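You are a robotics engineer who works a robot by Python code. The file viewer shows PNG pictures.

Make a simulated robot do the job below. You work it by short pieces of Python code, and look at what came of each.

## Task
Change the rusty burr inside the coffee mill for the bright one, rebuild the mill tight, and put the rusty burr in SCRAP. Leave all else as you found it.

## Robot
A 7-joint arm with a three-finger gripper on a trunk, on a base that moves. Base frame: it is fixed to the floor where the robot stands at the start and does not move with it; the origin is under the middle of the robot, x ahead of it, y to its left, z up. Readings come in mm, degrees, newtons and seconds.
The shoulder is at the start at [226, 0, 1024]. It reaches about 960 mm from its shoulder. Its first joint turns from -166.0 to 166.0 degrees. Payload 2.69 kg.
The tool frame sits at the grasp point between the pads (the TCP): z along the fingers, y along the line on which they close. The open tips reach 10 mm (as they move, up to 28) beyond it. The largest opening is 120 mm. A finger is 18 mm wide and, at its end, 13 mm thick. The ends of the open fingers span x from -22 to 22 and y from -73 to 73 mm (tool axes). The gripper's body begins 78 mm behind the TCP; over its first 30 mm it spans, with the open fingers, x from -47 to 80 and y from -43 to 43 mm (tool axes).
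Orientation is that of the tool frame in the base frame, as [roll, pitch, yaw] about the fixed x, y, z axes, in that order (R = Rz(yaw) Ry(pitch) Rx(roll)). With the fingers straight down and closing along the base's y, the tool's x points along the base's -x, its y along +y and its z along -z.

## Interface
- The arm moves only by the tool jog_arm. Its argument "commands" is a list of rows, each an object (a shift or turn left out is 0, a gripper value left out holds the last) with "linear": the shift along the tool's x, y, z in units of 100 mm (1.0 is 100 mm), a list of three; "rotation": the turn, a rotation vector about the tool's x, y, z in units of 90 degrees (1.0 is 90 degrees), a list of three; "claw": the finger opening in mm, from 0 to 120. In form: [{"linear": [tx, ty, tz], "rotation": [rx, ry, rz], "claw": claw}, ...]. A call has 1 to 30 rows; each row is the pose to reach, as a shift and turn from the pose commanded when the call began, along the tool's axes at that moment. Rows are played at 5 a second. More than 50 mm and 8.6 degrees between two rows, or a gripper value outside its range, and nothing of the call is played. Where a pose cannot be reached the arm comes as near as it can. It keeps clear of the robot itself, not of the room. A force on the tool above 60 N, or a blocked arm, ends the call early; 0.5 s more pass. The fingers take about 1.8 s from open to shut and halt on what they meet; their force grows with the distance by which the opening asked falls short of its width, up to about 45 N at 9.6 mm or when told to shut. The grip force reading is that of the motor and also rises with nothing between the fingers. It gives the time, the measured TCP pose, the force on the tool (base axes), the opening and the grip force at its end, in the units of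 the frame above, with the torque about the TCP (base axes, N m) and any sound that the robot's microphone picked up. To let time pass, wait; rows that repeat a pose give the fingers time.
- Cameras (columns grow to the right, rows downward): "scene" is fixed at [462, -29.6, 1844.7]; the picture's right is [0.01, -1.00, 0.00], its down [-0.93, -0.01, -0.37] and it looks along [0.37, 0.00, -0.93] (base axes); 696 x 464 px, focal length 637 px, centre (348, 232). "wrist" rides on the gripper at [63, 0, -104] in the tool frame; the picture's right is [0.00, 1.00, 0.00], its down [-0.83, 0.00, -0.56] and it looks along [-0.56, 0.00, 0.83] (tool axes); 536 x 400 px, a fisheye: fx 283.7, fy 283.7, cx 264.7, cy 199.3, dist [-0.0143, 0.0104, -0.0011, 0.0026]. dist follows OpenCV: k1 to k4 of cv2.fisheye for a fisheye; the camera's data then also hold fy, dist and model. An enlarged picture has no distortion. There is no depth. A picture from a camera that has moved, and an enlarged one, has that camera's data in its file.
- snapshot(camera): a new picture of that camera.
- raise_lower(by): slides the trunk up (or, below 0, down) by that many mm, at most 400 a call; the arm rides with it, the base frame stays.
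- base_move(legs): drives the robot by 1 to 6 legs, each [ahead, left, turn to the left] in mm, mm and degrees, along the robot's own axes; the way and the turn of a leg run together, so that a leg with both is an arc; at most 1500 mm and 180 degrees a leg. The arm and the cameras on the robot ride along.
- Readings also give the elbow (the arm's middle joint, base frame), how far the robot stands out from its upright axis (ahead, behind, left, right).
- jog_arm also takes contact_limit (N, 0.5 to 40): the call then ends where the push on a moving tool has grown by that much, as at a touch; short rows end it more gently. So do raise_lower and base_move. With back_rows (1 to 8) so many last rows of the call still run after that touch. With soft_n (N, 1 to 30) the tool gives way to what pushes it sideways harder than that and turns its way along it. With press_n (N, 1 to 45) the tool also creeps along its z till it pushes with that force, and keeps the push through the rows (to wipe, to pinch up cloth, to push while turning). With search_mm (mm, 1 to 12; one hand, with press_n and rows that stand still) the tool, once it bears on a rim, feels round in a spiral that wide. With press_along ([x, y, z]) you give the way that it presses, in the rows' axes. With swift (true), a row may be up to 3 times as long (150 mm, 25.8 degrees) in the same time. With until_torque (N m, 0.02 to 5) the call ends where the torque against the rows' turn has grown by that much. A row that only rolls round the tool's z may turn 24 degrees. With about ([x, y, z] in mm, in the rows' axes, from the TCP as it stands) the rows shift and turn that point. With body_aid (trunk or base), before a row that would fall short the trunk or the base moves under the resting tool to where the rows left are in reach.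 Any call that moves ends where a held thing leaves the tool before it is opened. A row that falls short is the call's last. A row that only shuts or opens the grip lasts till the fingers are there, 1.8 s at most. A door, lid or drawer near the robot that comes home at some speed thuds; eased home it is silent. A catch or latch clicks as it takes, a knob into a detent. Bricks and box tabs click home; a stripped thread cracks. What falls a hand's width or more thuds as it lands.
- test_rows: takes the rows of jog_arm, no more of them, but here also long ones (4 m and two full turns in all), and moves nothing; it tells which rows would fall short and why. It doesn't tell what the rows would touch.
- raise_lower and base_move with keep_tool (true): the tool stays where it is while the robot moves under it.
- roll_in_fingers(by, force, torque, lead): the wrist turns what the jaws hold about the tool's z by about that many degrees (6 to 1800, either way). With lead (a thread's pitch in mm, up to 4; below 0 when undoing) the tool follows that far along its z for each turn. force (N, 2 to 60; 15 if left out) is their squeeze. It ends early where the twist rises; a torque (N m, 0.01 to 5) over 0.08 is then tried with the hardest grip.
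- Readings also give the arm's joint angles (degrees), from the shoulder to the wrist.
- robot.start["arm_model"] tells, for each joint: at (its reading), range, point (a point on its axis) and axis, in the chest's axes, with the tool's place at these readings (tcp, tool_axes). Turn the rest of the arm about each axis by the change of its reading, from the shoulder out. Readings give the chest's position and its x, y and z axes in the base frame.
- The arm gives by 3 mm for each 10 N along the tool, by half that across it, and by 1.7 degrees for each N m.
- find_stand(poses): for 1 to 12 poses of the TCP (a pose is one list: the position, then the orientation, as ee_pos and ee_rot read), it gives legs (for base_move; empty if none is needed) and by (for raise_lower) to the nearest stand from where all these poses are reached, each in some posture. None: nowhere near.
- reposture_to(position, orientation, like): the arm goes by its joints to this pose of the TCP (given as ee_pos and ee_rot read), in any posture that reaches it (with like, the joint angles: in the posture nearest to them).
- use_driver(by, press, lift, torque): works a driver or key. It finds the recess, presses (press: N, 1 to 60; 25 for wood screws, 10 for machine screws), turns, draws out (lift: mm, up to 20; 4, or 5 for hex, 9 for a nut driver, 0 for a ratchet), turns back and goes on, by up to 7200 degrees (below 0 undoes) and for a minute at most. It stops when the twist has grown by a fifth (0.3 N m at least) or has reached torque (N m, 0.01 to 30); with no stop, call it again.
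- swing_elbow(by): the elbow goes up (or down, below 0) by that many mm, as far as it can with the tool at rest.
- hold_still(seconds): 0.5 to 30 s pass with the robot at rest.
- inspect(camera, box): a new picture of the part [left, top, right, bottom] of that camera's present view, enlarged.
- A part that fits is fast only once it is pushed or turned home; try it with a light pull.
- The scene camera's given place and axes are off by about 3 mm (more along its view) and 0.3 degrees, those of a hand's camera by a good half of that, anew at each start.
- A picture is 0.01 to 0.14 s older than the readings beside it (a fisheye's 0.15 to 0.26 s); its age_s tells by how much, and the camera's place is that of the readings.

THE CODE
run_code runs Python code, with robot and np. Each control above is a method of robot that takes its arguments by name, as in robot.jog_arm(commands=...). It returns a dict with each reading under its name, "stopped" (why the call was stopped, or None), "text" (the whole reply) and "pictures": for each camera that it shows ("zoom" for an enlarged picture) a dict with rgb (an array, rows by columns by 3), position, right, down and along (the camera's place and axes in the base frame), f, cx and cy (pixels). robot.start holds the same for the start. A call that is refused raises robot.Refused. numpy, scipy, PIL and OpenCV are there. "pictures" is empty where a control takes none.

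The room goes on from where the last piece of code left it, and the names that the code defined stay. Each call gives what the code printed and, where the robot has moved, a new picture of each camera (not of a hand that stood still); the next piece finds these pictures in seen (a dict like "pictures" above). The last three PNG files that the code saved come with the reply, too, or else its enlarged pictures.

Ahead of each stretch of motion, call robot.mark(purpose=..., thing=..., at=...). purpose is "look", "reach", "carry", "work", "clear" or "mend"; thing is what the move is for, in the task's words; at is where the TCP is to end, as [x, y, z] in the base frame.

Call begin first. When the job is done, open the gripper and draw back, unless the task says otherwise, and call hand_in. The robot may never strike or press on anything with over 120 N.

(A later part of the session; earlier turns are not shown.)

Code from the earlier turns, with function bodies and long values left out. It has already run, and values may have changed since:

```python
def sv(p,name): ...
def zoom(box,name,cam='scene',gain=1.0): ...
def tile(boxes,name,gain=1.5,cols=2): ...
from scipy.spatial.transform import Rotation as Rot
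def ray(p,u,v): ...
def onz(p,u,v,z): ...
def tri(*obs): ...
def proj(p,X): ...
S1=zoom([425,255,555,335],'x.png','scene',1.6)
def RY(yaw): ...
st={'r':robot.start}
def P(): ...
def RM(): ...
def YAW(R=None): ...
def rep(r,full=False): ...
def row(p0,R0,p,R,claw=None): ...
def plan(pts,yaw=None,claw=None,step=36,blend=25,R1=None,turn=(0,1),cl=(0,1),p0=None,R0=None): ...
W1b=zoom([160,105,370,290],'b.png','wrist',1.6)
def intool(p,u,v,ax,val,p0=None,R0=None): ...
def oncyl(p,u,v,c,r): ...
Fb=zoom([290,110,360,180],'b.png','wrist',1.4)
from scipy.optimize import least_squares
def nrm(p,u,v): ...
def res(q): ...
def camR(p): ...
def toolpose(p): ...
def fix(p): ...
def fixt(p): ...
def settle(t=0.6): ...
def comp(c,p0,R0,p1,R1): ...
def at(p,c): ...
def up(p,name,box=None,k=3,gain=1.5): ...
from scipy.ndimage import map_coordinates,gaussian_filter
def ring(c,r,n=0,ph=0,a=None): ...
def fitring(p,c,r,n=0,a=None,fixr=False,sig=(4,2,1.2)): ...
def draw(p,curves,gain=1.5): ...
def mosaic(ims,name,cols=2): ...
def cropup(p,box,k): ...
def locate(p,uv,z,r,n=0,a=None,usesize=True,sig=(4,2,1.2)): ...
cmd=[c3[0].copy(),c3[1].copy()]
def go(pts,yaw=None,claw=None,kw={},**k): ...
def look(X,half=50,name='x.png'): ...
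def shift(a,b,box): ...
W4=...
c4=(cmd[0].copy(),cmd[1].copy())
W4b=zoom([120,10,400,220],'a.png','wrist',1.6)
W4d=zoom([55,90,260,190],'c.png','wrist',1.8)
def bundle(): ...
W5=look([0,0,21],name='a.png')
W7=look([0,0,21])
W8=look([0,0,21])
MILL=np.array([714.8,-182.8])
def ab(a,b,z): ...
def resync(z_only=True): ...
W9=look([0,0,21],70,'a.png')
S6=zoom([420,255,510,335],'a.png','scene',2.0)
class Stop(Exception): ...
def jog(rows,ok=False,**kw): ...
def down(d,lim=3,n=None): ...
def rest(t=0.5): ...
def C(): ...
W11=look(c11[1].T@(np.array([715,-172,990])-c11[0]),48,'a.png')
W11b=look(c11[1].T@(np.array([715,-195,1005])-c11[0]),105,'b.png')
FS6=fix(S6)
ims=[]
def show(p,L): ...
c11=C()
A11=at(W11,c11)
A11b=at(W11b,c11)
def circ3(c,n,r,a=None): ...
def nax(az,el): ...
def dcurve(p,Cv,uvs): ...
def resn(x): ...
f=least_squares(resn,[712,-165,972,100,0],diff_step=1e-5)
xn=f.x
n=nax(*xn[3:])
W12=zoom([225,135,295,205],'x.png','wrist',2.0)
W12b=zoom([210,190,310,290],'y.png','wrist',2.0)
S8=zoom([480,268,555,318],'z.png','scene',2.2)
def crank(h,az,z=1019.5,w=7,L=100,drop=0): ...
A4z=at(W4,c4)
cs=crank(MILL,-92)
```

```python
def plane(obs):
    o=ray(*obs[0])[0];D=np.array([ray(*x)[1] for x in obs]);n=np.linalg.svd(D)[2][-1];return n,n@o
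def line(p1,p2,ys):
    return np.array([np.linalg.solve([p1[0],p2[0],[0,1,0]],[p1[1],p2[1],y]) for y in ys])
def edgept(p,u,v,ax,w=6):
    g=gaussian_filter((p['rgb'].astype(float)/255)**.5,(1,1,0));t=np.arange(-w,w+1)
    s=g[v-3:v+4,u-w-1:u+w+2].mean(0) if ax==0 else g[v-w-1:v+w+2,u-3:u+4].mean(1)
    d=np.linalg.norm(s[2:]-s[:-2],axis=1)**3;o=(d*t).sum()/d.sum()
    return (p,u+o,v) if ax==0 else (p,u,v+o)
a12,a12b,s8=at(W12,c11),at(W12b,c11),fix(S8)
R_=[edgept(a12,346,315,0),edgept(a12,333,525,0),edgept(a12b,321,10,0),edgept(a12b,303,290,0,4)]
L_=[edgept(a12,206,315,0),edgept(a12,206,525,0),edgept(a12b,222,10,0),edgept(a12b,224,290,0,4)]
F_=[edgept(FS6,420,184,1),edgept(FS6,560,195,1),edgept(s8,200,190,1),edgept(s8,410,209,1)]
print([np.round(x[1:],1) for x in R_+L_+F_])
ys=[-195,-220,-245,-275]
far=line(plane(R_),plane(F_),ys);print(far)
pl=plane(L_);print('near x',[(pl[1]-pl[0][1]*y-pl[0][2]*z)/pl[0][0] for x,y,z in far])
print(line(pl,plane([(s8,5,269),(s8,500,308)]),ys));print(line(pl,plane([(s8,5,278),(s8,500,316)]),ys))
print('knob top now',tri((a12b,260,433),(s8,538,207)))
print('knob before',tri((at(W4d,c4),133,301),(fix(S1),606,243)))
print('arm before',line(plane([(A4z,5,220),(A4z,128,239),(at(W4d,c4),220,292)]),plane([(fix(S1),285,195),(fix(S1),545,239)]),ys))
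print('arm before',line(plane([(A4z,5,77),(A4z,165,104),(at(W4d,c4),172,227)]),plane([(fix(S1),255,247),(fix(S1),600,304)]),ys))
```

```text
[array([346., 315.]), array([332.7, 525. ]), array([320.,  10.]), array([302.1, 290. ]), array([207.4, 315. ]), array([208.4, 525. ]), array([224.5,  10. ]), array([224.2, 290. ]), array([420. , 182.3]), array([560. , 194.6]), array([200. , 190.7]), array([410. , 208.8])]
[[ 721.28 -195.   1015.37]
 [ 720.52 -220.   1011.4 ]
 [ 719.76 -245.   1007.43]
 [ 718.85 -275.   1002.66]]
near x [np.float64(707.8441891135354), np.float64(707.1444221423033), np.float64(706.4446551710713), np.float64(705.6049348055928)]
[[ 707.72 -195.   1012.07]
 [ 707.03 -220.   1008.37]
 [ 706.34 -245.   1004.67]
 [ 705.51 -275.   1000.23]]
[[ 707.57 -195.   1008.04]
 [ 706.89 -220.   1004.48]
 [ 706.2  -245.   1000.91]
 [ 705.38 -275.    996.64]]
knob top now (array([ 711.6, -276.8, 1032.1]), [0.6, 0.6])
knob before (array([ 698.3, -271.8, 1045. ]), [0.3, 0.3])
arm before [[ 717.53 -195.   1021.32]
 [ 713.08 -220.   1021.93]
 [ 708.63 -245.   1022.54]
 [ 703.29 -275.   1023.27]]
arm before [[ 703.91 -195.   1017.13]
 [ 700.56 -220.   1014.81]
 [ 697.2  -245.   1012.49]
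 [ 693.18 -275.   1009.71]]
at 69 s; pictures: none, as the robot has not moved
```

```python
def tipz(p,u,v):
    pt=fixt(p);_,u,v=edgept(pt,u,v,1,5);o,d=ray(pt,u,v);return o+d*(22-0.67-o[0])/d[0]
print('45',tipz(Fb,165,78),'40',tipz(W7,512,25),'27',tipz(W5,430,25),'27',tipz(W8,424,30),'0',tipz(W9,269,115),'70',tipz(W11b,443,176),'55',tipz(W1b,409,76))
def Rtilt(yaw,deg): return RY(yaw)@Rot.from_euler('y',deg,degrees=True).as_matrix()
AZ=-91.5
dirc=np.array([np.cos(np.radians(AZ)),np.sin(np.radians(AZ)),0])
Rl=RY(AZ);print(Rl[:,0],dirc)
Rg=Rtilt(AZ,8.0);print(Rg[:,0],Rg[:,2])
PIV=np.r_[MILL,1012]+9*dirc
Gl=np.r_[MILL,1011.5+27.8]+40*dirc
Gg=PIV+Rg@Rl.T@(Gl-PIV);print(Gl,Gg)
rows=plan([Gg-Rg[:,2]*30,Gg],None,34,R1=Rg,step=25,blend=15,turn=(0,0.6),cl=(0,0.6),p0=cmd[0],R0=cmd[1])
print(len(rows),robot.test_rows(commands=rows)['text'])
```

```text
45 [21.33 23.89 28.82] 40 [21.33 21.8  29.07] 27 [21.33 14.21 28.96] 27 [21.33 14.14 28.97] 0 [21.33 -0.17 26.26] 70 [21.33 36.36 26.08] 55 [21.33 29.27 28.01]
[0.03 1.   0.  ] [-0.03 -1.    0.  ]
[0.03 0.99 0.14] [ 0.    0.14 -0.99]
[ 713.75 -222.79 1039.3 ] [ 713.66 -226.28 1034.72]
5 every row is in reach
at 69 s; pictures: scene, wrist
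```

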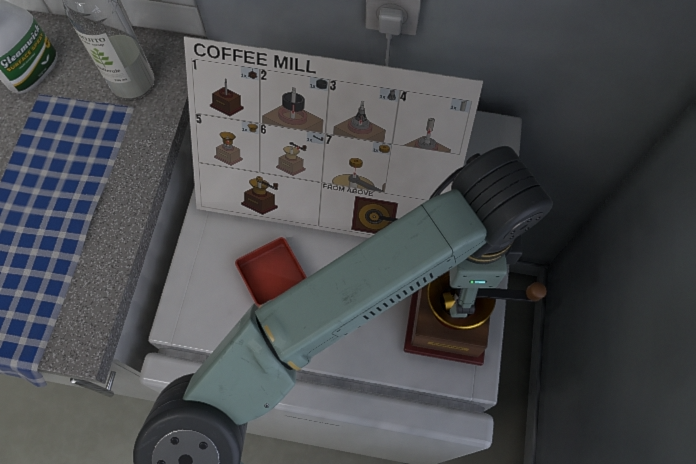

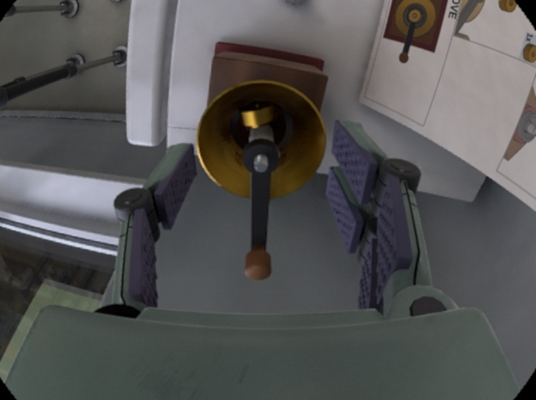

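```python
def reach(w): return 28-(58-np.sqrt(58**2-((w-35)/2)**2))
Gl=np.r_[MILL,1011.3+reach(14)]+40*dirc
Gg=PIV+Rg@Rl.T@(Gl-PIV)
robot.mark(purpose='reach',thing='crank of the coffee mill',at=Gg.tolist())
go([Gg-Rg[:,2]*34,Gg],None,34,R1=Rg,step=18,blend=15,turn=(0,0.6),cl=(0,0.6))
rest();c13=C()
def tl(X,c=None):
    c=c or C();return c[1].T@(np.array(X,float)-c[0])
W13=look([22,0,24],85);p=at(W13,c13)
Rc=Rg@Rl.T
def Tc(X): return PIV+(np.array(X)-PIV)@Rc.T
mosaic([draw(p,[Tc(x) for x in crank(MILL,AZ,1017)]+[Tc(ring(np.r_[MILL,1020],12)),ring(np.r_[MILL,1032],3,a=np.arange(0,360,10))],2)],'a.png')
W13b=look(tl(np.r_[MILL+[0,6],1015]),45,'b.png')
```

```text
t 71.5 pos [713.9, -226.5, 1033.8] yaw -91.4 z-axis [0.49 7.77] F [0.1, 0.2, -0.8] T [-0.03, -0.01, 0.01] w 33.9 g 0.0 j7 -153.2 stop None
  | joints allow a turn about the tool's z of: [330.0, -20.0]
  cmd [ 713.66 -226.15 1033.77] yaw -91.50
t 72.0 pos [713.9, -226.6, 1033.6] yaw -91.4 z-axis [0.49 7.77] F [-0.6, 0.0, -0.4] T [0.0, 0.0, 0.03] w 33.9 g 0.1 j7 -153.2 stop None
  | mean force: [0.1, 0.72, -0.06]
at 72 s; pictures: scene, wrist, x.png, a.png, b.png
```

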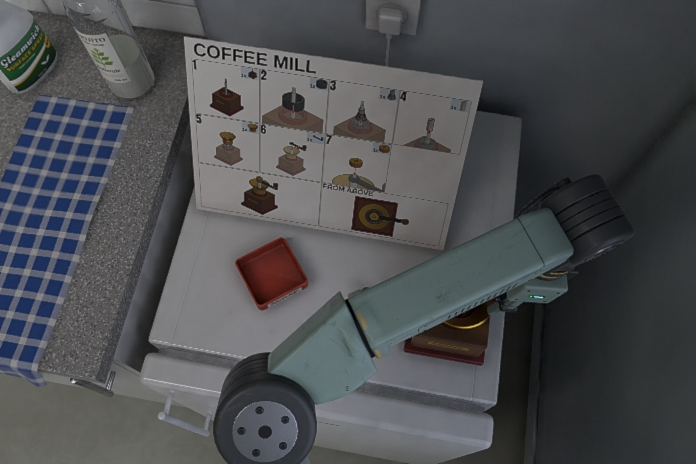

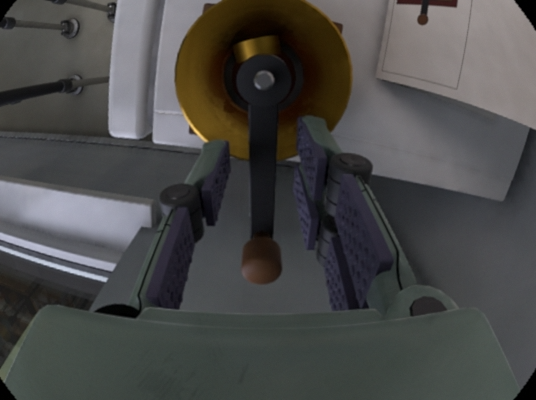

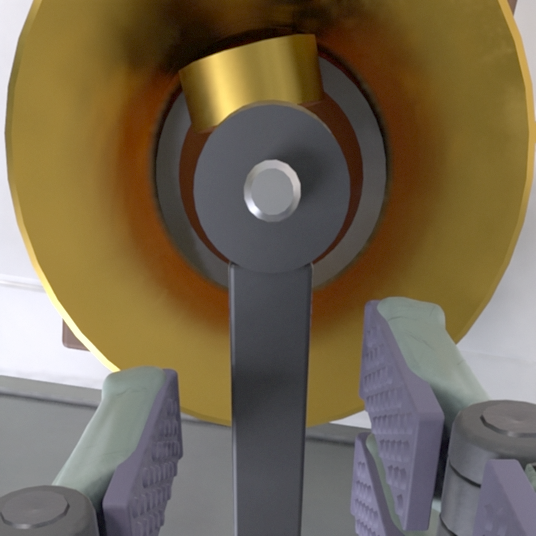

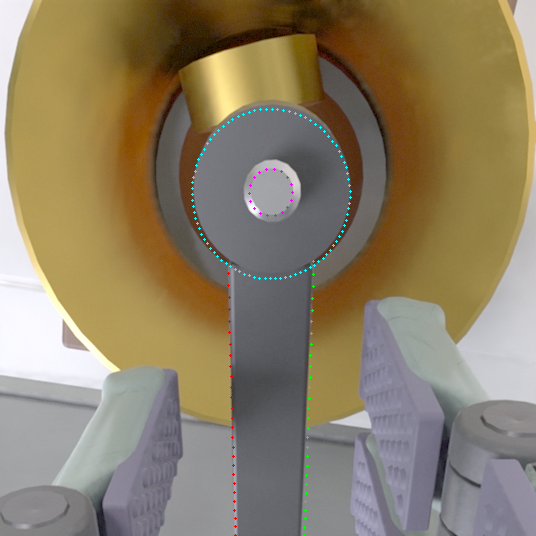

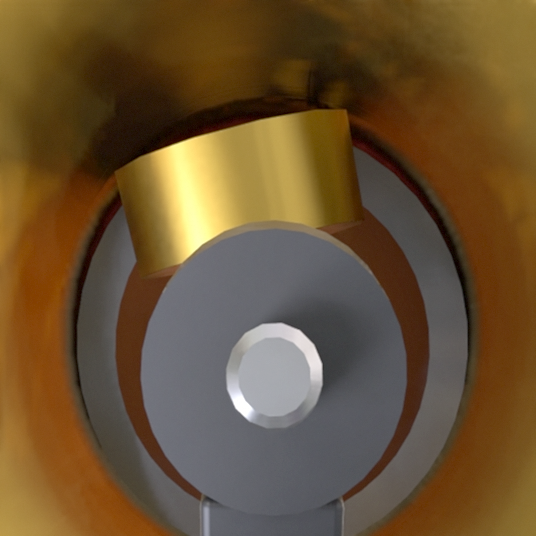

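```python
c,im0=locate(W13b,(275,371),18.5,12,a=np.r_[-150:150:2],sig=(2,1.2))
jog([{'claw':7}]);rest()
W14=look([40,0,18],45);c,im=locate(W14,proj(fixt(W14),c)[0],18.5,12,a=np.r_[-150:150:2],sig=(2,1.2))
s_,im2=locate(W14,proj(at(W14,C()),np.r_[MILL,1032])[0],tl(np.r_[MILL,1032])[2],3,sig=(2,1.2),usesize=False);print('shaft',cmd[0]+cmd[1]@s_)
W14b=look([10,0,24],85,'b.png')
mosaic([im0,im],'a.png')
```

```text
in tool [40.72  0.15 18.5 ] r 11.86 -> by size [40.48  0.15 19.91] phase 0.0
t 73.2 pos [714.1, -226.5, 1033.5] yaw -91.5 z-axis [0.5  7.77] F [-0.2, -0.2, 0.7] T [0.01, -0.05, 0.0] w 14.1 g 26.0 j7 -153.1 stop None
  | mean force: [0.31, 0.17, 0.18]
  | joints allow a turn about the tool's z of: [330.0, -20.0]
  cmd [ 713.66 -226.15 1033.77] yaw -91.50
t 73.7 pos [714.1, -226.5, 1033.5] yaw -91.4 z-axis [0.49 7.77] F [1.0, -0.1, -0.8] T [0.02, 0.0, 0.01] w 14.1 g 26.5 j7 -153.1 stop None
  | mean force: [-0.26, 0.17, -0.05]
  in tool [40.67 -0.2  18.5 ] r 11.86 -> by size [40.42 -0.2  19.93] phase 0.0
  in tool [42.75 -0.12  7.79] r 2.97 -> by size [42.54 -0.12  9.03] phase 0.0
shaft [ 714.69 -182.74 1032.01]
at 74 s; pictures: scene, wrist, x.png, b.png, a.png
```

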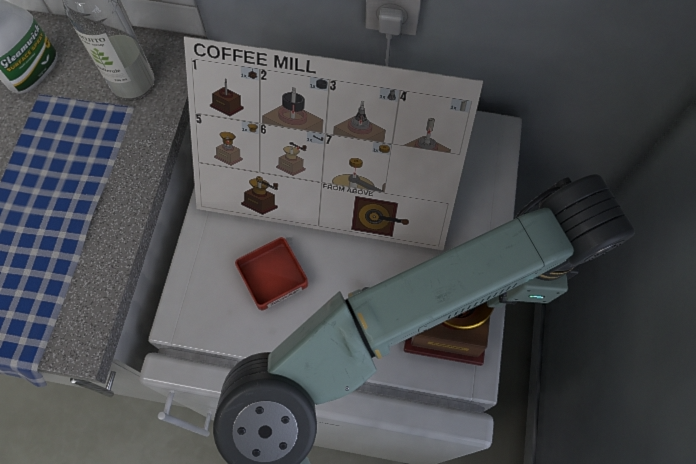

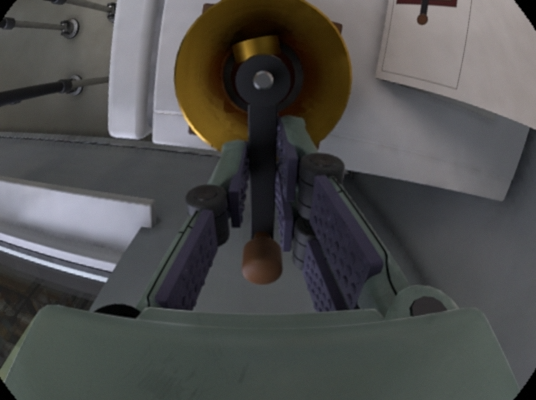

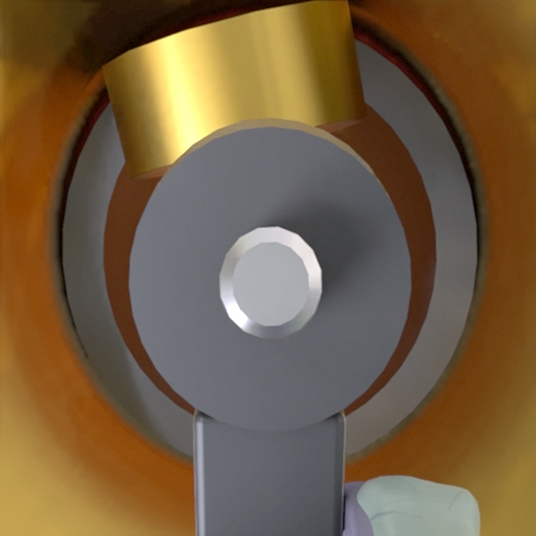

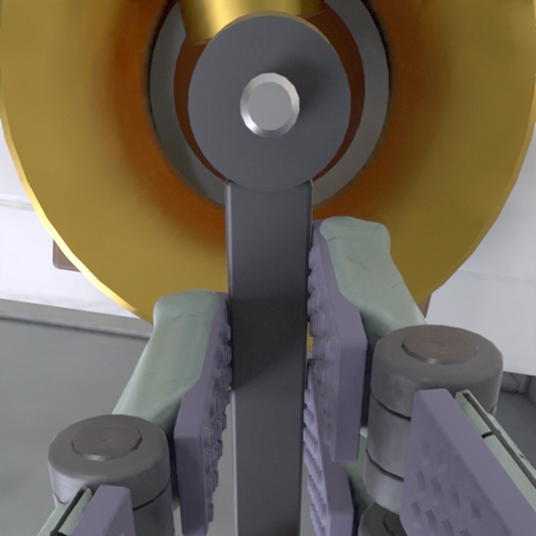

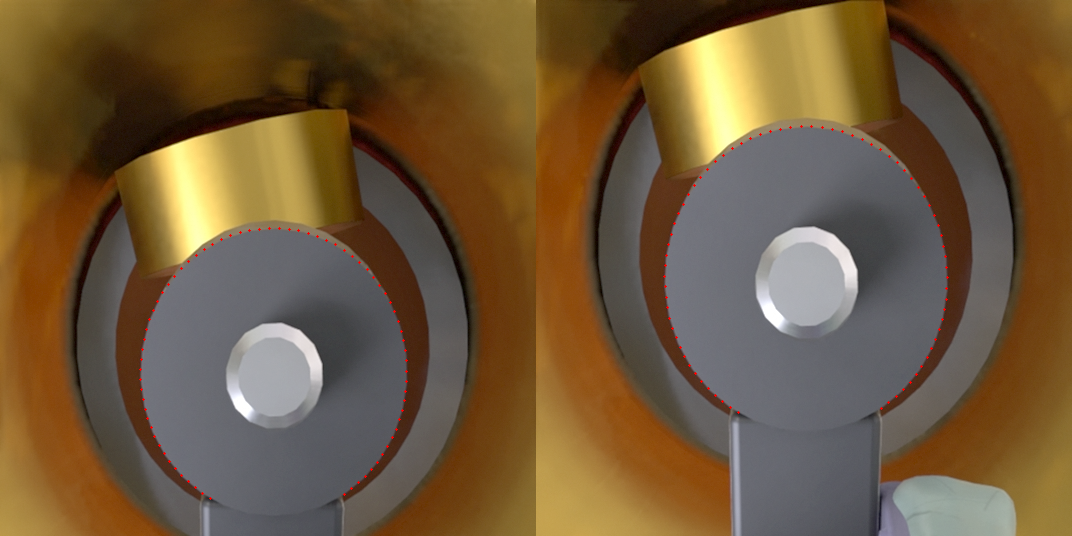

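```python
HUB=np.array([40.5,-0.2,19.5])
CRK=ab(-76,335,877)
robot.mark(purpose='carry',thing='crank of the coffee mill',at=CRK.tolist())
h0=cmd[0]+cmd[1]@HUB;h1=np.r_[714.7,-182.75,h0[2]];print(h0)
rows=[]
for k,dz in [(.25,0),(.6,0),(1,0.5),(1,3),(1,7),(1,12),(1,17),(1,22),(1,26)]:
    R=Rtilt(AZ,8*(1-k));rows.append(row(cmd[0],cmd[1],h0+(h1-h0)*k+[0,0,dz]-R@HUB,R))
jog(rows,contact_limit=6);rest();c15=C()
W15=look([40,0,22],45);c,im=locate(W15,proj(fixt(W15),HUB)[0],19.5,12,a=np.r_[-150:150:2],sig=(3,2,1.2));mosaic([im],'a.png')
```

```text
[ 714.59 -183.34 1020.1 ]
t 75.9 pos [712.7, -224.2, 1065.6] yaw -91.4 z-axis [ 0.2 -0. ] F [0.4, -0.2, -0.8] T [0.01, -0.03, 0.04] w 14.1 g 26.3 j7 -152.2 stop None
  | joints allow a turn about the tool's z of: [330.0, -20.0]
  cmd [ 713.84 -223.24 1065.6 ] yaw -91.50
t 76.4 pos [712.9, -224.1, 1065.4] yaw -91.4 z-axis [0.2 0.1] F [0.4, -0.1, -0.8] T [0.04, 0.0, -0.02] w 14.1 g 26.3 j7 -152.2 stop None
  | mean force: [0.18, -0.06, -0.69]
  in tool [40.8  -0.22 19.5 ] r 12.07 -> by size [40.93 -0.22 18.76] phase 0.0
at 76 s; pictures: scene, wrist, x.png, a.png
```

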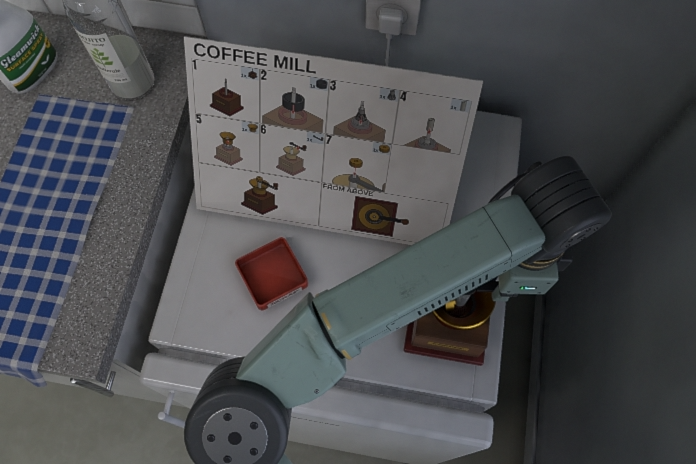

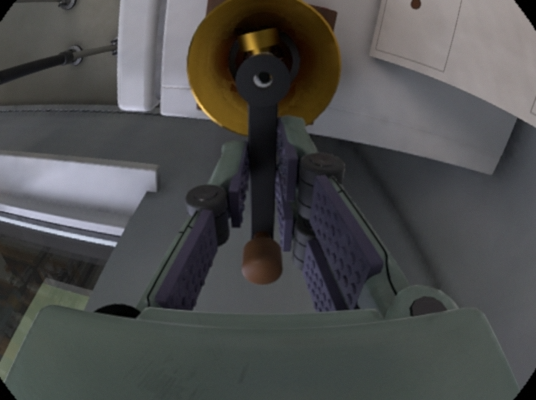

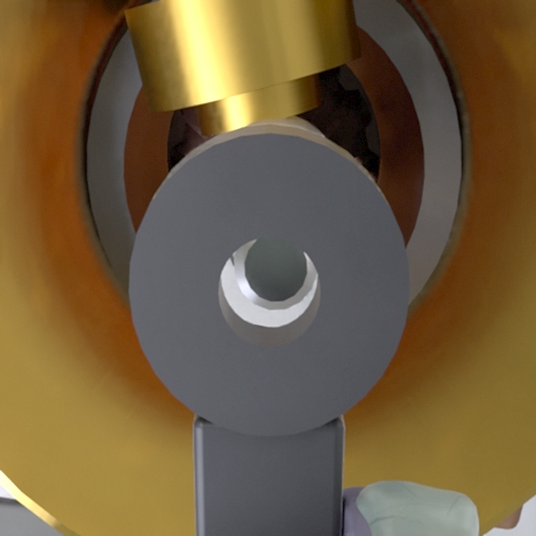

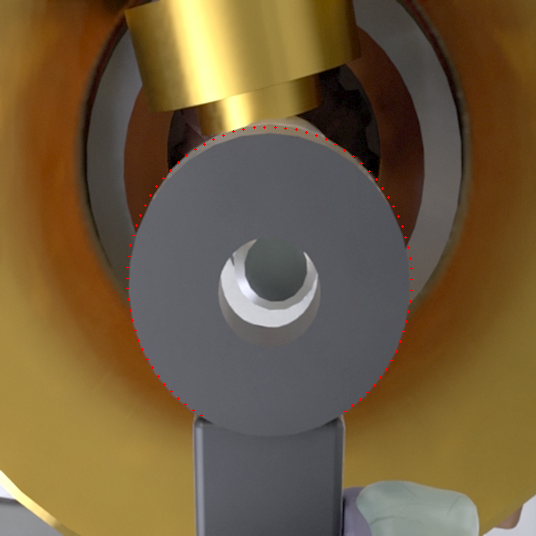

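```python
rows=plan([cmd[0]+[0,0,30],ab(-76,120,1085),ab(-76,335,980),ab(-76,335,884)],-100,None,blend=60,step=40,turn=(0.1,0.8),p0=cmd[0],R0=cmd[1])
t=robot.test_rows(commands=rows)['text'];print(len(rows),t)
assert 'every row' in t
jog(rows)
down(12,2.5,8)
print(st['r']['joint angles'],st['r']['elbow'])
W16=look([10,0,24],95,'a.png')
```

```text
18 every row is in reach
t 80.5 pos [698.8, 158.9, 883.7] yaw -99.8 z-axis [ 0.08 -0.12] F [-0.1, -0.2, 0.0] T [0.06, 0.03, -0.03] w 14.1 g 26.4 j7 -112.6 stop None
  | joints allow a turn about the tool's z of: [280.0, -60.0]
  cmd [697.56 160.25 884.  ] yaw -100.00
t 82.0 pos [699.0, 159.7, 877.1] yaw -99.8 z-axis [ 0.1  -0.02] F [1.2, 0.0, -0.5] T [0.01, -0.01, -0.02] w 14.1 g 25.9 j7 -112.6 stop stopped in row 5: the force on the tool changed by as much as was asked; the commanded pose now lies on the row's line, as far along as the tool got
  | joints allow a turn about the tool's z of: [280.0, -60.0]
  | stopped in row 5: the force on the tool changed by as much as was asked; the commanded pose now lies on the row's line, as far along as the tool got
  (cmd not updated)
  resync [698.31 160.04 877.19] -> [697.56 160.25 877.19]
[-70.8, 99.2, 84.4, 102.5, 79.8, 93.2, -112.6] [378.1, 323.5, 1084.7]
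at 82 s; pictures: scene, wrist, a.png
```

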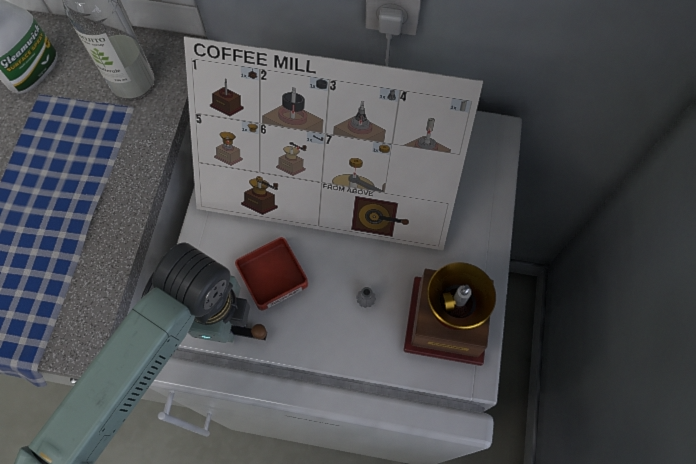

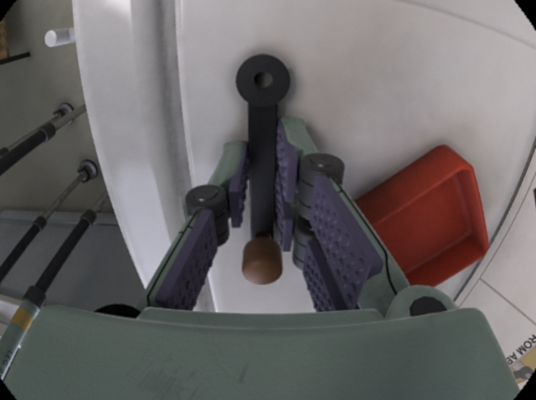

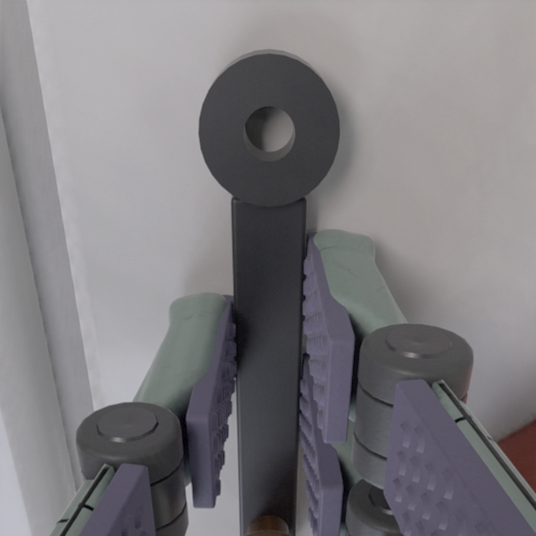

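```python
S9=zoom([420,255,510,335],'b.png','scene',2.0)
cCRK=C()
robot.mark(purpose='clear',thing='crank of the coffee mill',at=(cmd[0]+[0,0,40]).tolist())
jog([{'linear':[0,0,-0.004],'claw':18},{'linear':[0,0,-0.012],'claw':28},{'linear':[0,0,-0.02],'claw':30}])
HOPG=np.r_[MILL,1004]
robot.mark(purpose='reach',thing='hopper of the coffee mill',at=HOPG.tolist())
go([cmd[0]+[0,0,110],ab(-40,130,1085),np.r_[MILL,1085],np.r_[MILL,1030]],-100,114,blend=50,step=42,cl=(0.15,0.7))
rest();c17=C()
W17=look(tl(np.r_[MILL,998]),110);p=at(W17,c17)
ch,rh,_=fitring(p,np.r_[MILL,998],46.1,a=np.r_[30:130:2,215:305:2],sig=(3,2,1.2));print(ch,rh)
mosaic([draw(p,[ring(ch,rh)],1.7)],'a.png')
```

```text
t 83.3 pos [697.7, 158.8, 878.7] yaw -99.8 z-axis [ 0.1  -0.02] F [0.2, 0.1, 0.5] T [0.0, 0.03, 0.01] w 28.4 g 0.1 j7 -112.7 stop None
  | joints allow a turn about the tool's z of: [280.0, -60.0]
  cmd [697.56 160.25 879.19] yaw -100.00
t 87.0 pos [714.1, -184.1, 1031.6] yaw -100.1 z-axis [0.51 0.01] F [-1.1, 0.4, 0.2] T [0.01, -0.02, -0.03] w 113.6 g 0.1 j7 -143.5 stop None
  | joints allow a turn about the tool's z of: [320.0, -30.0]
  cmd [ 714.8 -182.8 1030. ] yaw -100.00
t 87.5 pos [714.0, -184.1, 1031.8] yaw -100.1 z-axis [ 0.49 -0.09] F [-0.7, -0.1, 0.1] T [-0.05, 0.0, 0.01] w 113.6 g 0.0 j7 -143.5 stop None
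  | mean force: [-0.08, 0.11, 0.16]
[ 715.14 -181.69  998.  ] 45.47264910307455
at 88 s; pictures: scene, wrist, b.png, x.png, a.png
```

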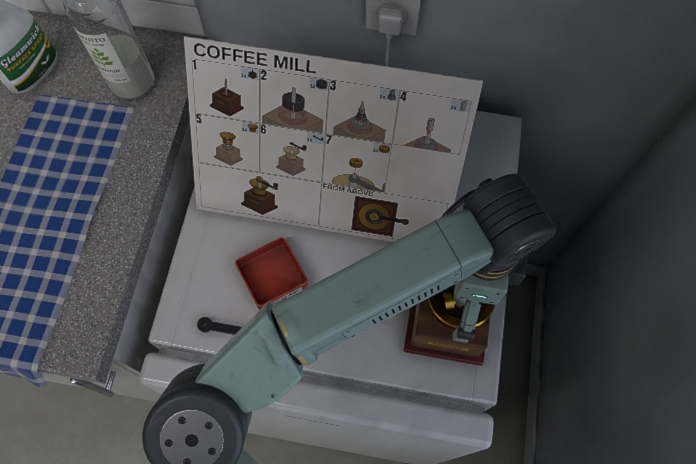

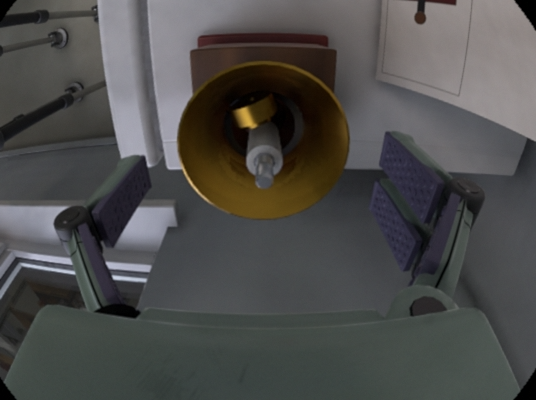

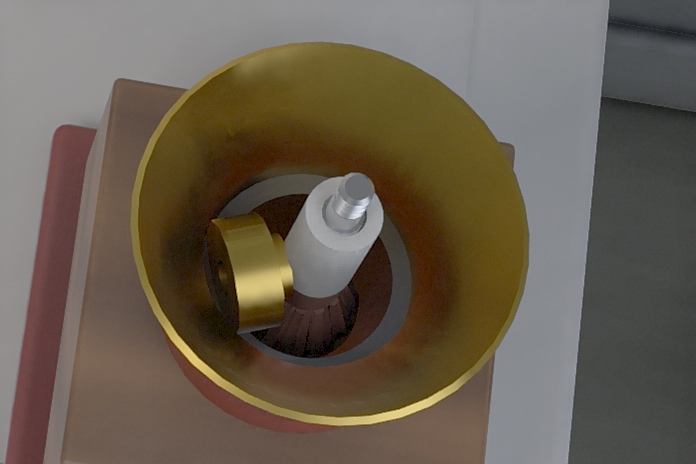

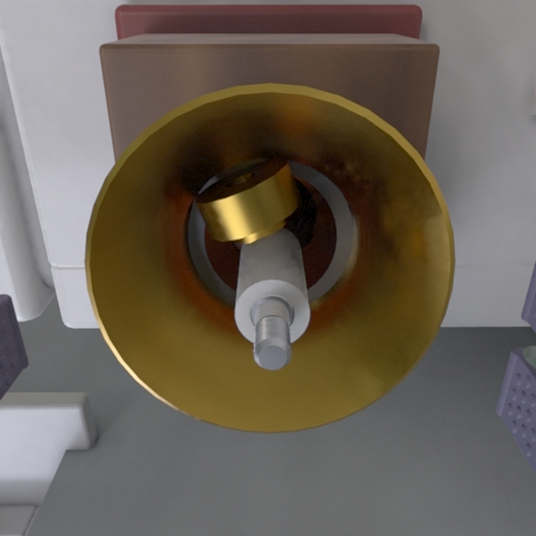

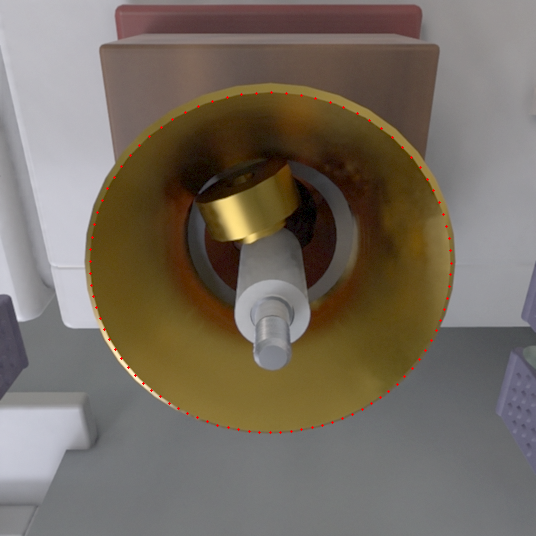

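```python
W17b=look(tl(np.r_[MILL,1022]),36);p=at(W17b,c17)
cs_,rs_,_=fitring(p,onz(p,*proj(p,onz(at(W17,c17),272,355,1032))[0],1032),3,sig=(2,1.2));print('shaft',cs_,rs_)
cv_,rv_,_=fitring(p,np.r_[MILL+[0.5,1],1012],9,a=np.r_[-50:210:2],sig=(4,2,1.2));print('sleeve',cv_,rv_)
print('box',onz(at(W17,c17),100,44,934),onz(at(W17,c17),440,44,934))
im=draw(p,[ring(cs_,rs_),ring(cv_,rv_)])
go([[715.1,-182.5,1003]],-100,None,step=12)
jog([{'claw':88}]);rest();c18=C()
W18=look(tl(np.r_[MILL,998]),125);W18b=look(tl(np.r_[MILL+[0,8],975]),55)
mosaic([im,draw(W18,[],1.8),draw(W18b,[],2.2)],'a.png')
```

```text
shaft [ 715.71 -181.41 1032.  ] 2.933451828685934
sleeve [ 715.65 -181.49 1012.  ] 8.805136158391084
box [ 673.67 -122.77  934.  ] [ 773.71 -139.85  934.  ]
t 88.7 pos [714.2, -182.5, 1005.4] yaw -100.1 z-axis [ 0.49 -0.09] F [0.7, 0.2, 0.5] T [-0.01, 0.0, 0.02] w 113.6 g 0.0 j7 -144.3 stop None
  | joints allow a turn about the tool's z of: [320.0, -30.0]
  cmd [ 715.1 -182.5 1003. ] yaw -100.00
t 89.7 pos [714.1, -182.6, 1005.5] yaw -100.1 z-axis [ 0.49 -0.09] F [0.1, -0.6, 1.0] T [-0.02, 0.02, 0.0] w 92.9 g 19.2 j7 -144.3 stop None
  | mean force: [-0.25, -0.22, 0.4]
  | joints allow a turn about the tool's z of: [320.0, -30.0]
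  cmd [ 715.1 -182.5 1003. ] yaw -100.00
t 90.2 pos [714.1, -182.6, 1005.5] yaw -100.1 z-axis [ 0.49 -0.09] F [-0.1, -0.1, 1.0] T [0.01, 0.03, -0.02] w 92.9 g 19.5 j7 -144.3 stop None
  | mean force: [-0.24, -0.38, 0.54]
at 90 s; pictures: scene, wrist, x.png, a.png
```

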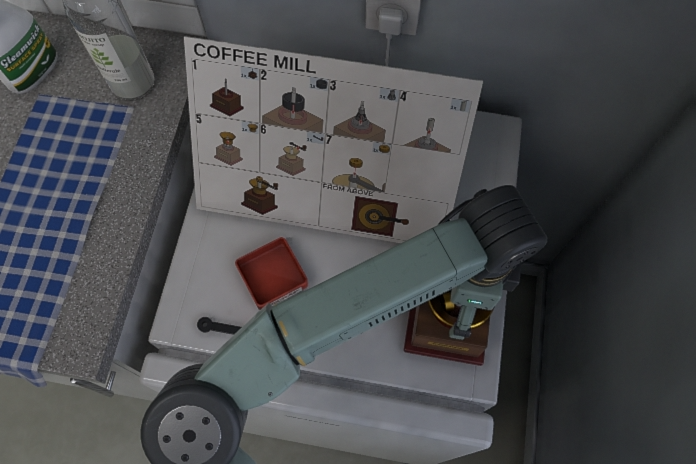

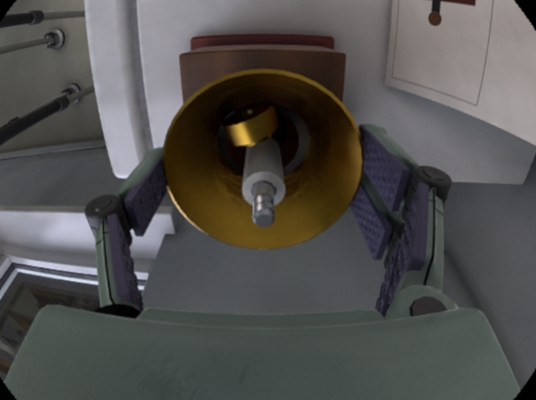

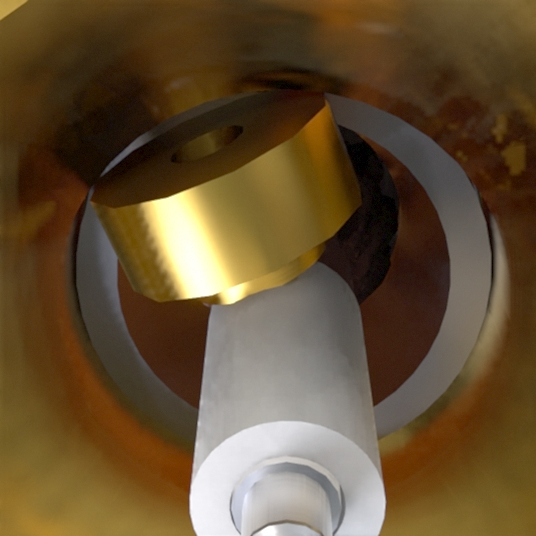

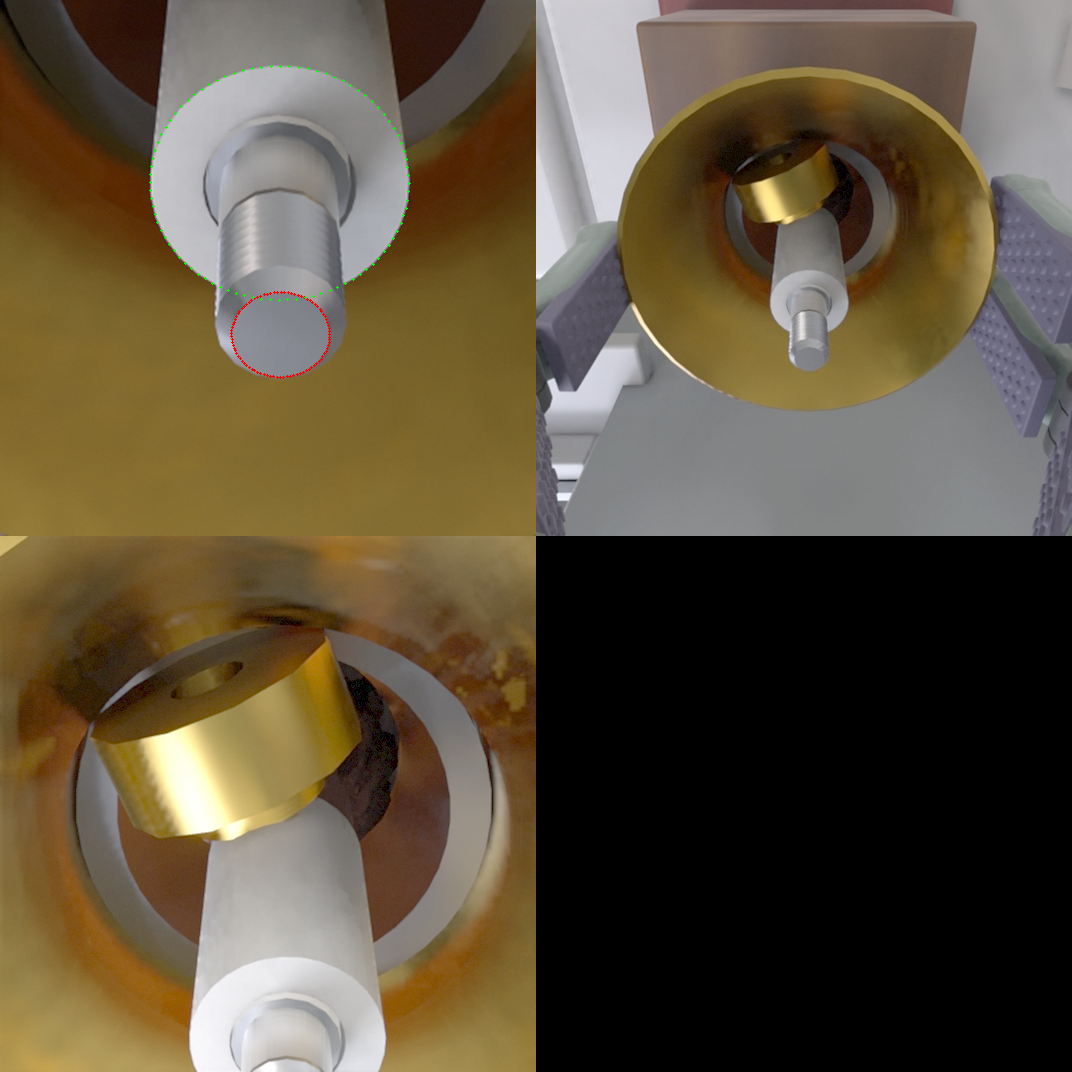

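```python
cmd[0]+=np.array([-0.65,0,2.2]);c18=C();print(cmd[0])
HOP=ab(-58,215,912)
robot.mark(purpose='carry',thing='hopper of the coffee mill',at=HOP.tolist())
en=nax(101.5,0);axt=np.cross([0,0,1.],en)
HB=tl(np.r_[MILL,950])   # a point of the hopper, in its skirt
def hop_row(dz,dn,tilt):
    R=Rot.from_rotvec(axt*tilt,degrees=True).as_matrix()@c18[1]
    return row(cmd[0],cmd[1],np.r_[MILL,950+dz]+dn*en-R@HB,R)
jog([hop_row(1,0.15,0.5),hop_row(2.5,0.3,1.2),hop_row(4.5,0.4,2),hop_row(6,0.5,2.5)],contact_limit=8);rest();c19=C()
W19=look(tl(np.r_[MILL+[0,4],985]),65)
def nutc(x):
    n=nax(*x[3:]);return [circ3(x[:3]+5.5*n,n,13.8)[::3],circ3(x[:3]-5.5*n,n,13.8)[::3]]
fixed=[ring(np.r_[MILL,957],21.1),ring(np.r_[MILL,1012],9),ring(np.r_[MILL,1032],3,a=np.arange(0,360,10))]
mosaic([draw(at(W18b,c18),nutc(xn)+fixed,2),draw(at(W19,c19),nutc(xn)+fixed,2)],'a.png')
```

```text
[ 714.45 -182.5  1005.2 ]
t 91.4 pos [712.9, -180.2, 1008.2] yaw -100.1 z-axis [ 0.71 -2.87] F [-0.3, -0.5, -0.4] T [-0.05, 0.05, 0.01] w 92.9 g 19.1 j7 -144.2 stop None
  | joints allow a turn about the tool's z of: [320.0, -30.0]
  cmd [ 713.87 -179.65 1011.13] yaw -100.02
t 91.9 pos [712.9, -180.1, 1008.3] yaw -100.1 z-axis [ 0.82 -2.79] F [0.2, -1.0, -1.1] T [-0.04, 0.03, 0.02] w 92.9 g 19.0 j7 -144.3 stop None
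  | mean force: [-0.26, -0.47, -1.26]
at 92 s; pictures: scene, wrist, x.png, a.png
```

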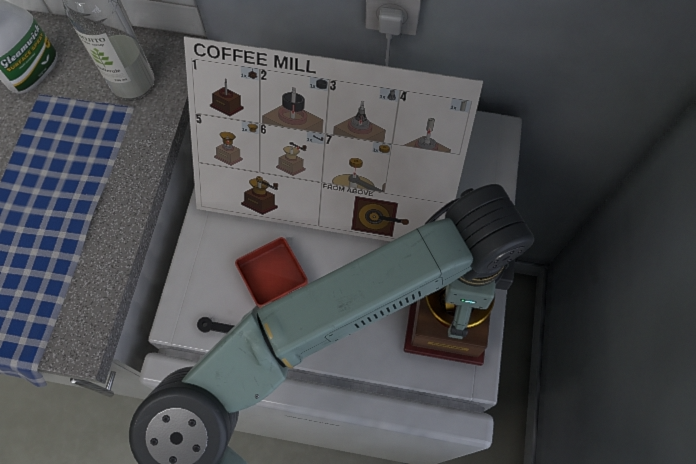

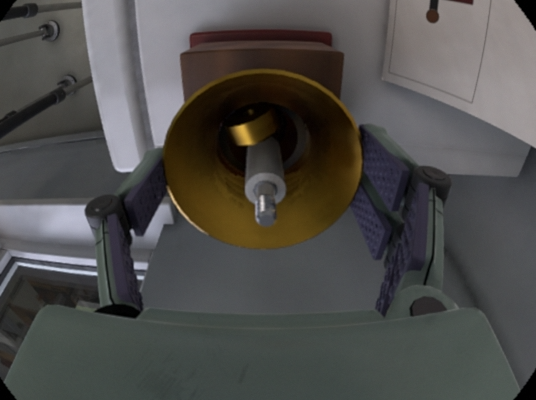

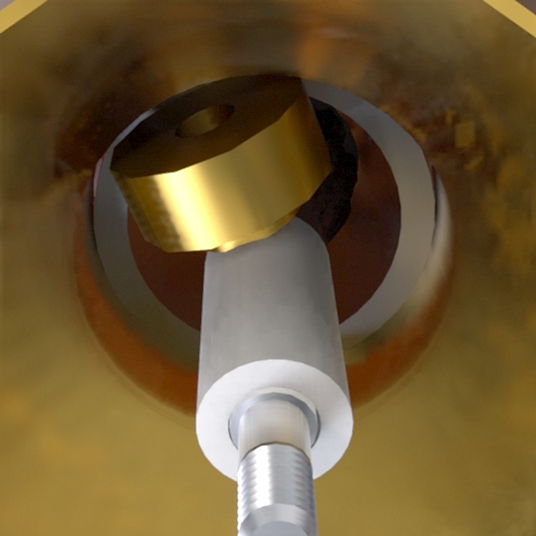

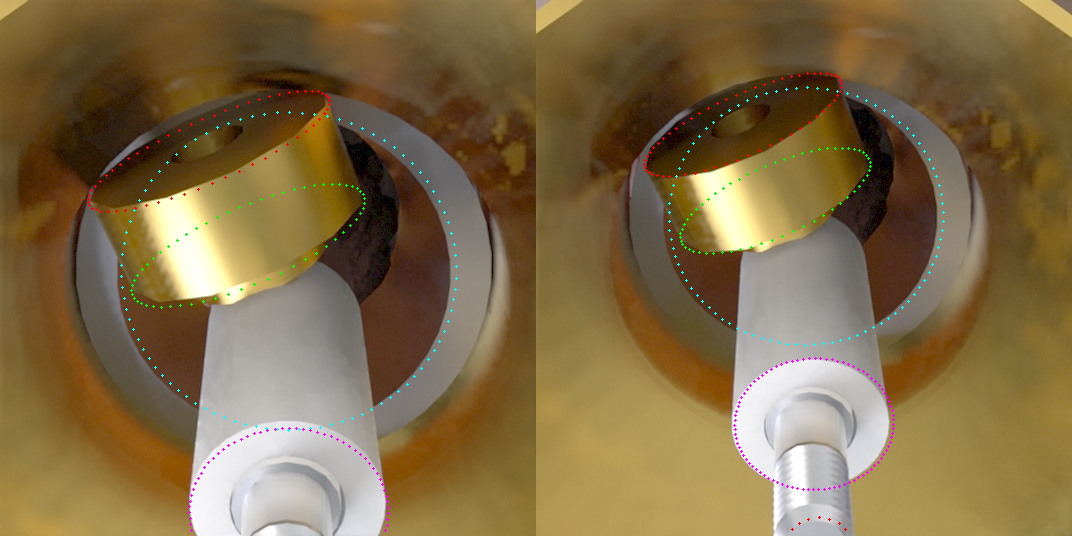

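```python
jog([hop_row(8,0.6,2.5),hop_row(11,0.7,2.5),hop_row(14,0.9,2.3),hop_row(16,1.5,2.0),hop_row(17,2.5,1.5),hop_row(18,3.5,1.0),hop_row(18.5,4.5,0.5)],contact_limit=6);rest();c20=C()
W20=look(tl(np.r_[MILL+[0,4],985]),65)
S10=zoom([420,255,510,335],'b.png','scene',2.2)
mosaic([draw(at(W20,c20),nutc(xn)+fixed,2.2)],'a.png')
```

```text
t 93.8 pos [712.6, -179.6, 1023.1] yaw -100.2 z-axis [ 0.66 -0.83] F [1.1, -0.7, -0.6] T [0.01, 0.0, -0.01] w 92.9 g 19.1 j7 -143.9 stop None
  | joints allow a turn about the tool's z of: [320.0, -30.0]
  cmd [ 713.46 -177.62 1023.69] yaw -100.00
t 94.3 pos [712.7, -179.6, 1023.1] yaw -100.2 z-axis [ 0.66 -0.83] F [1.0, -0.8, -0.7] T [-0.03, -0.03, 0.02] w 92.9 g 19.5 j7 -143.9 stop None
  | mean force: [-0.06, -0.03, -1.24]
at 94 s; pictures: scene, wrist, x.png, b.png, a.png
```

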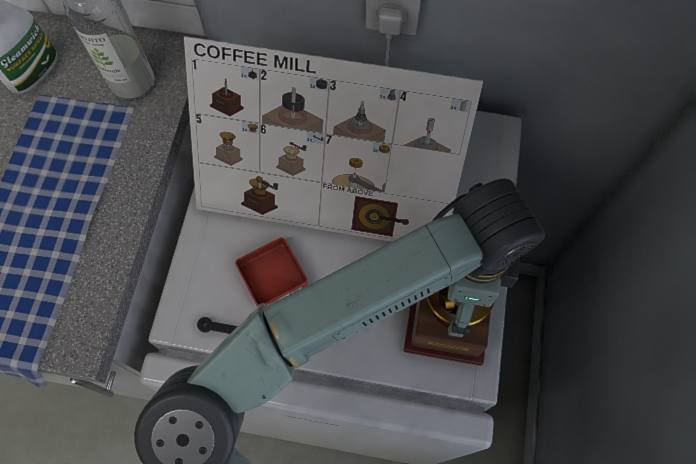

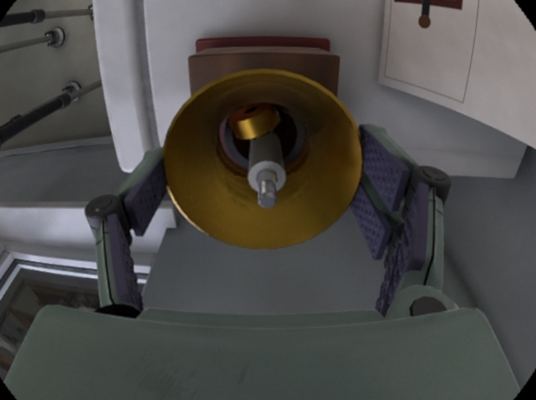

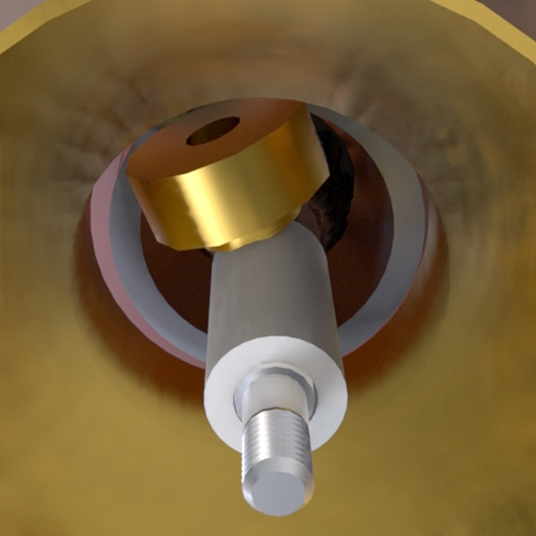

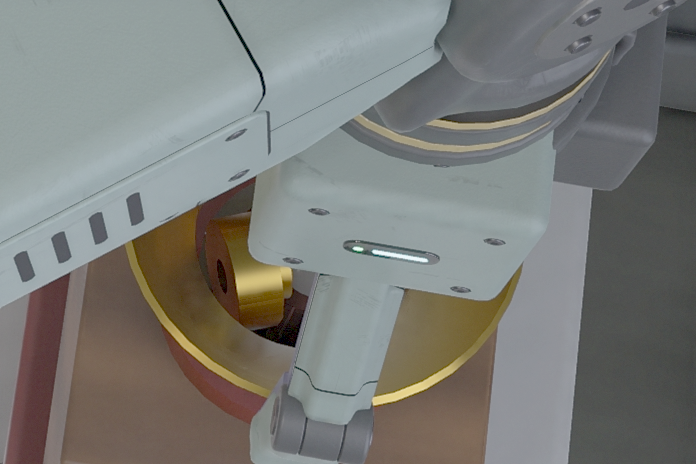

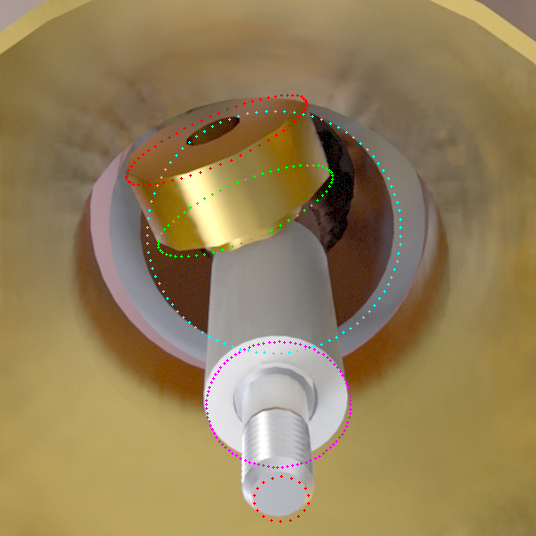

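```python
go([cmd[0]+[0,0,30]],-100,None,step=7)
S11=zoom([420,255,510,335],'b.png','scene',2.2)
rows=plan([np.r_[cmd[0][:2],1140],ab(-58,215,1090),ab(-58,215,921)],-100,None,blend=26,step=30,p0=cmd[0],R0=cmd[1])
t=robot.test_rows(commands=rows)['text'];print(len(rows),t)
print(np.array([cmd[0]+cmd[1]@np.array(x['linear'])*100 for x in rows]))
```

```text
t 95.8 pos [713.5, -178.9, 1053.1] yaw -100.1 z-axis [ 0.24 -0.35] F [0.3, 0.3, -1.6] T [-0.02, -0.01, 0.03] w 92.9 g 18.9 j7 -142.4 stop None
  | joints allow a turn about the tool's z of: [320.0, -30.0]
  cmd [ 713.46 -177.62 1053.69] yaw -100.00
21 every row is in reach
[[ 713.46 -177.62 1056.47]
 [ 713.46 -177.62 1064.78]
 [ 713.46 -177.62 1078.65]
 [ 713.46 -177.62 1098.05]
 [ 713.37 -176.62 1122.93]
 [ 711.4  -153.91 1134.45]
 [ 708.94 -125.63 1128.  ]
 [ 706.49  -97.37 1121.47]
 [ 704.03  -69.11 1114.95]
 [ 701.58  -40.84 1108.42]
 [ 699.12  -12.58 1101.9 ]
 [ 696.67   15.66 1095.28]
 [ 694.83   36.85 1077.23]
 [ 694.65   38.95 1048.36]
 [ 694.65   38.95 1019.25]
 [ 694.65   38.95  990.31]
 [ 694.65   38.95  965.36]
 [ 694.65   38.95  945.95]
 [ 694.65   38.95  932.09]
 [ 694.65   38.95  923.77]
 [ 694.65   38.95  921.  ]]
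at 96 s; pictures: scene, wrist, b.png
```

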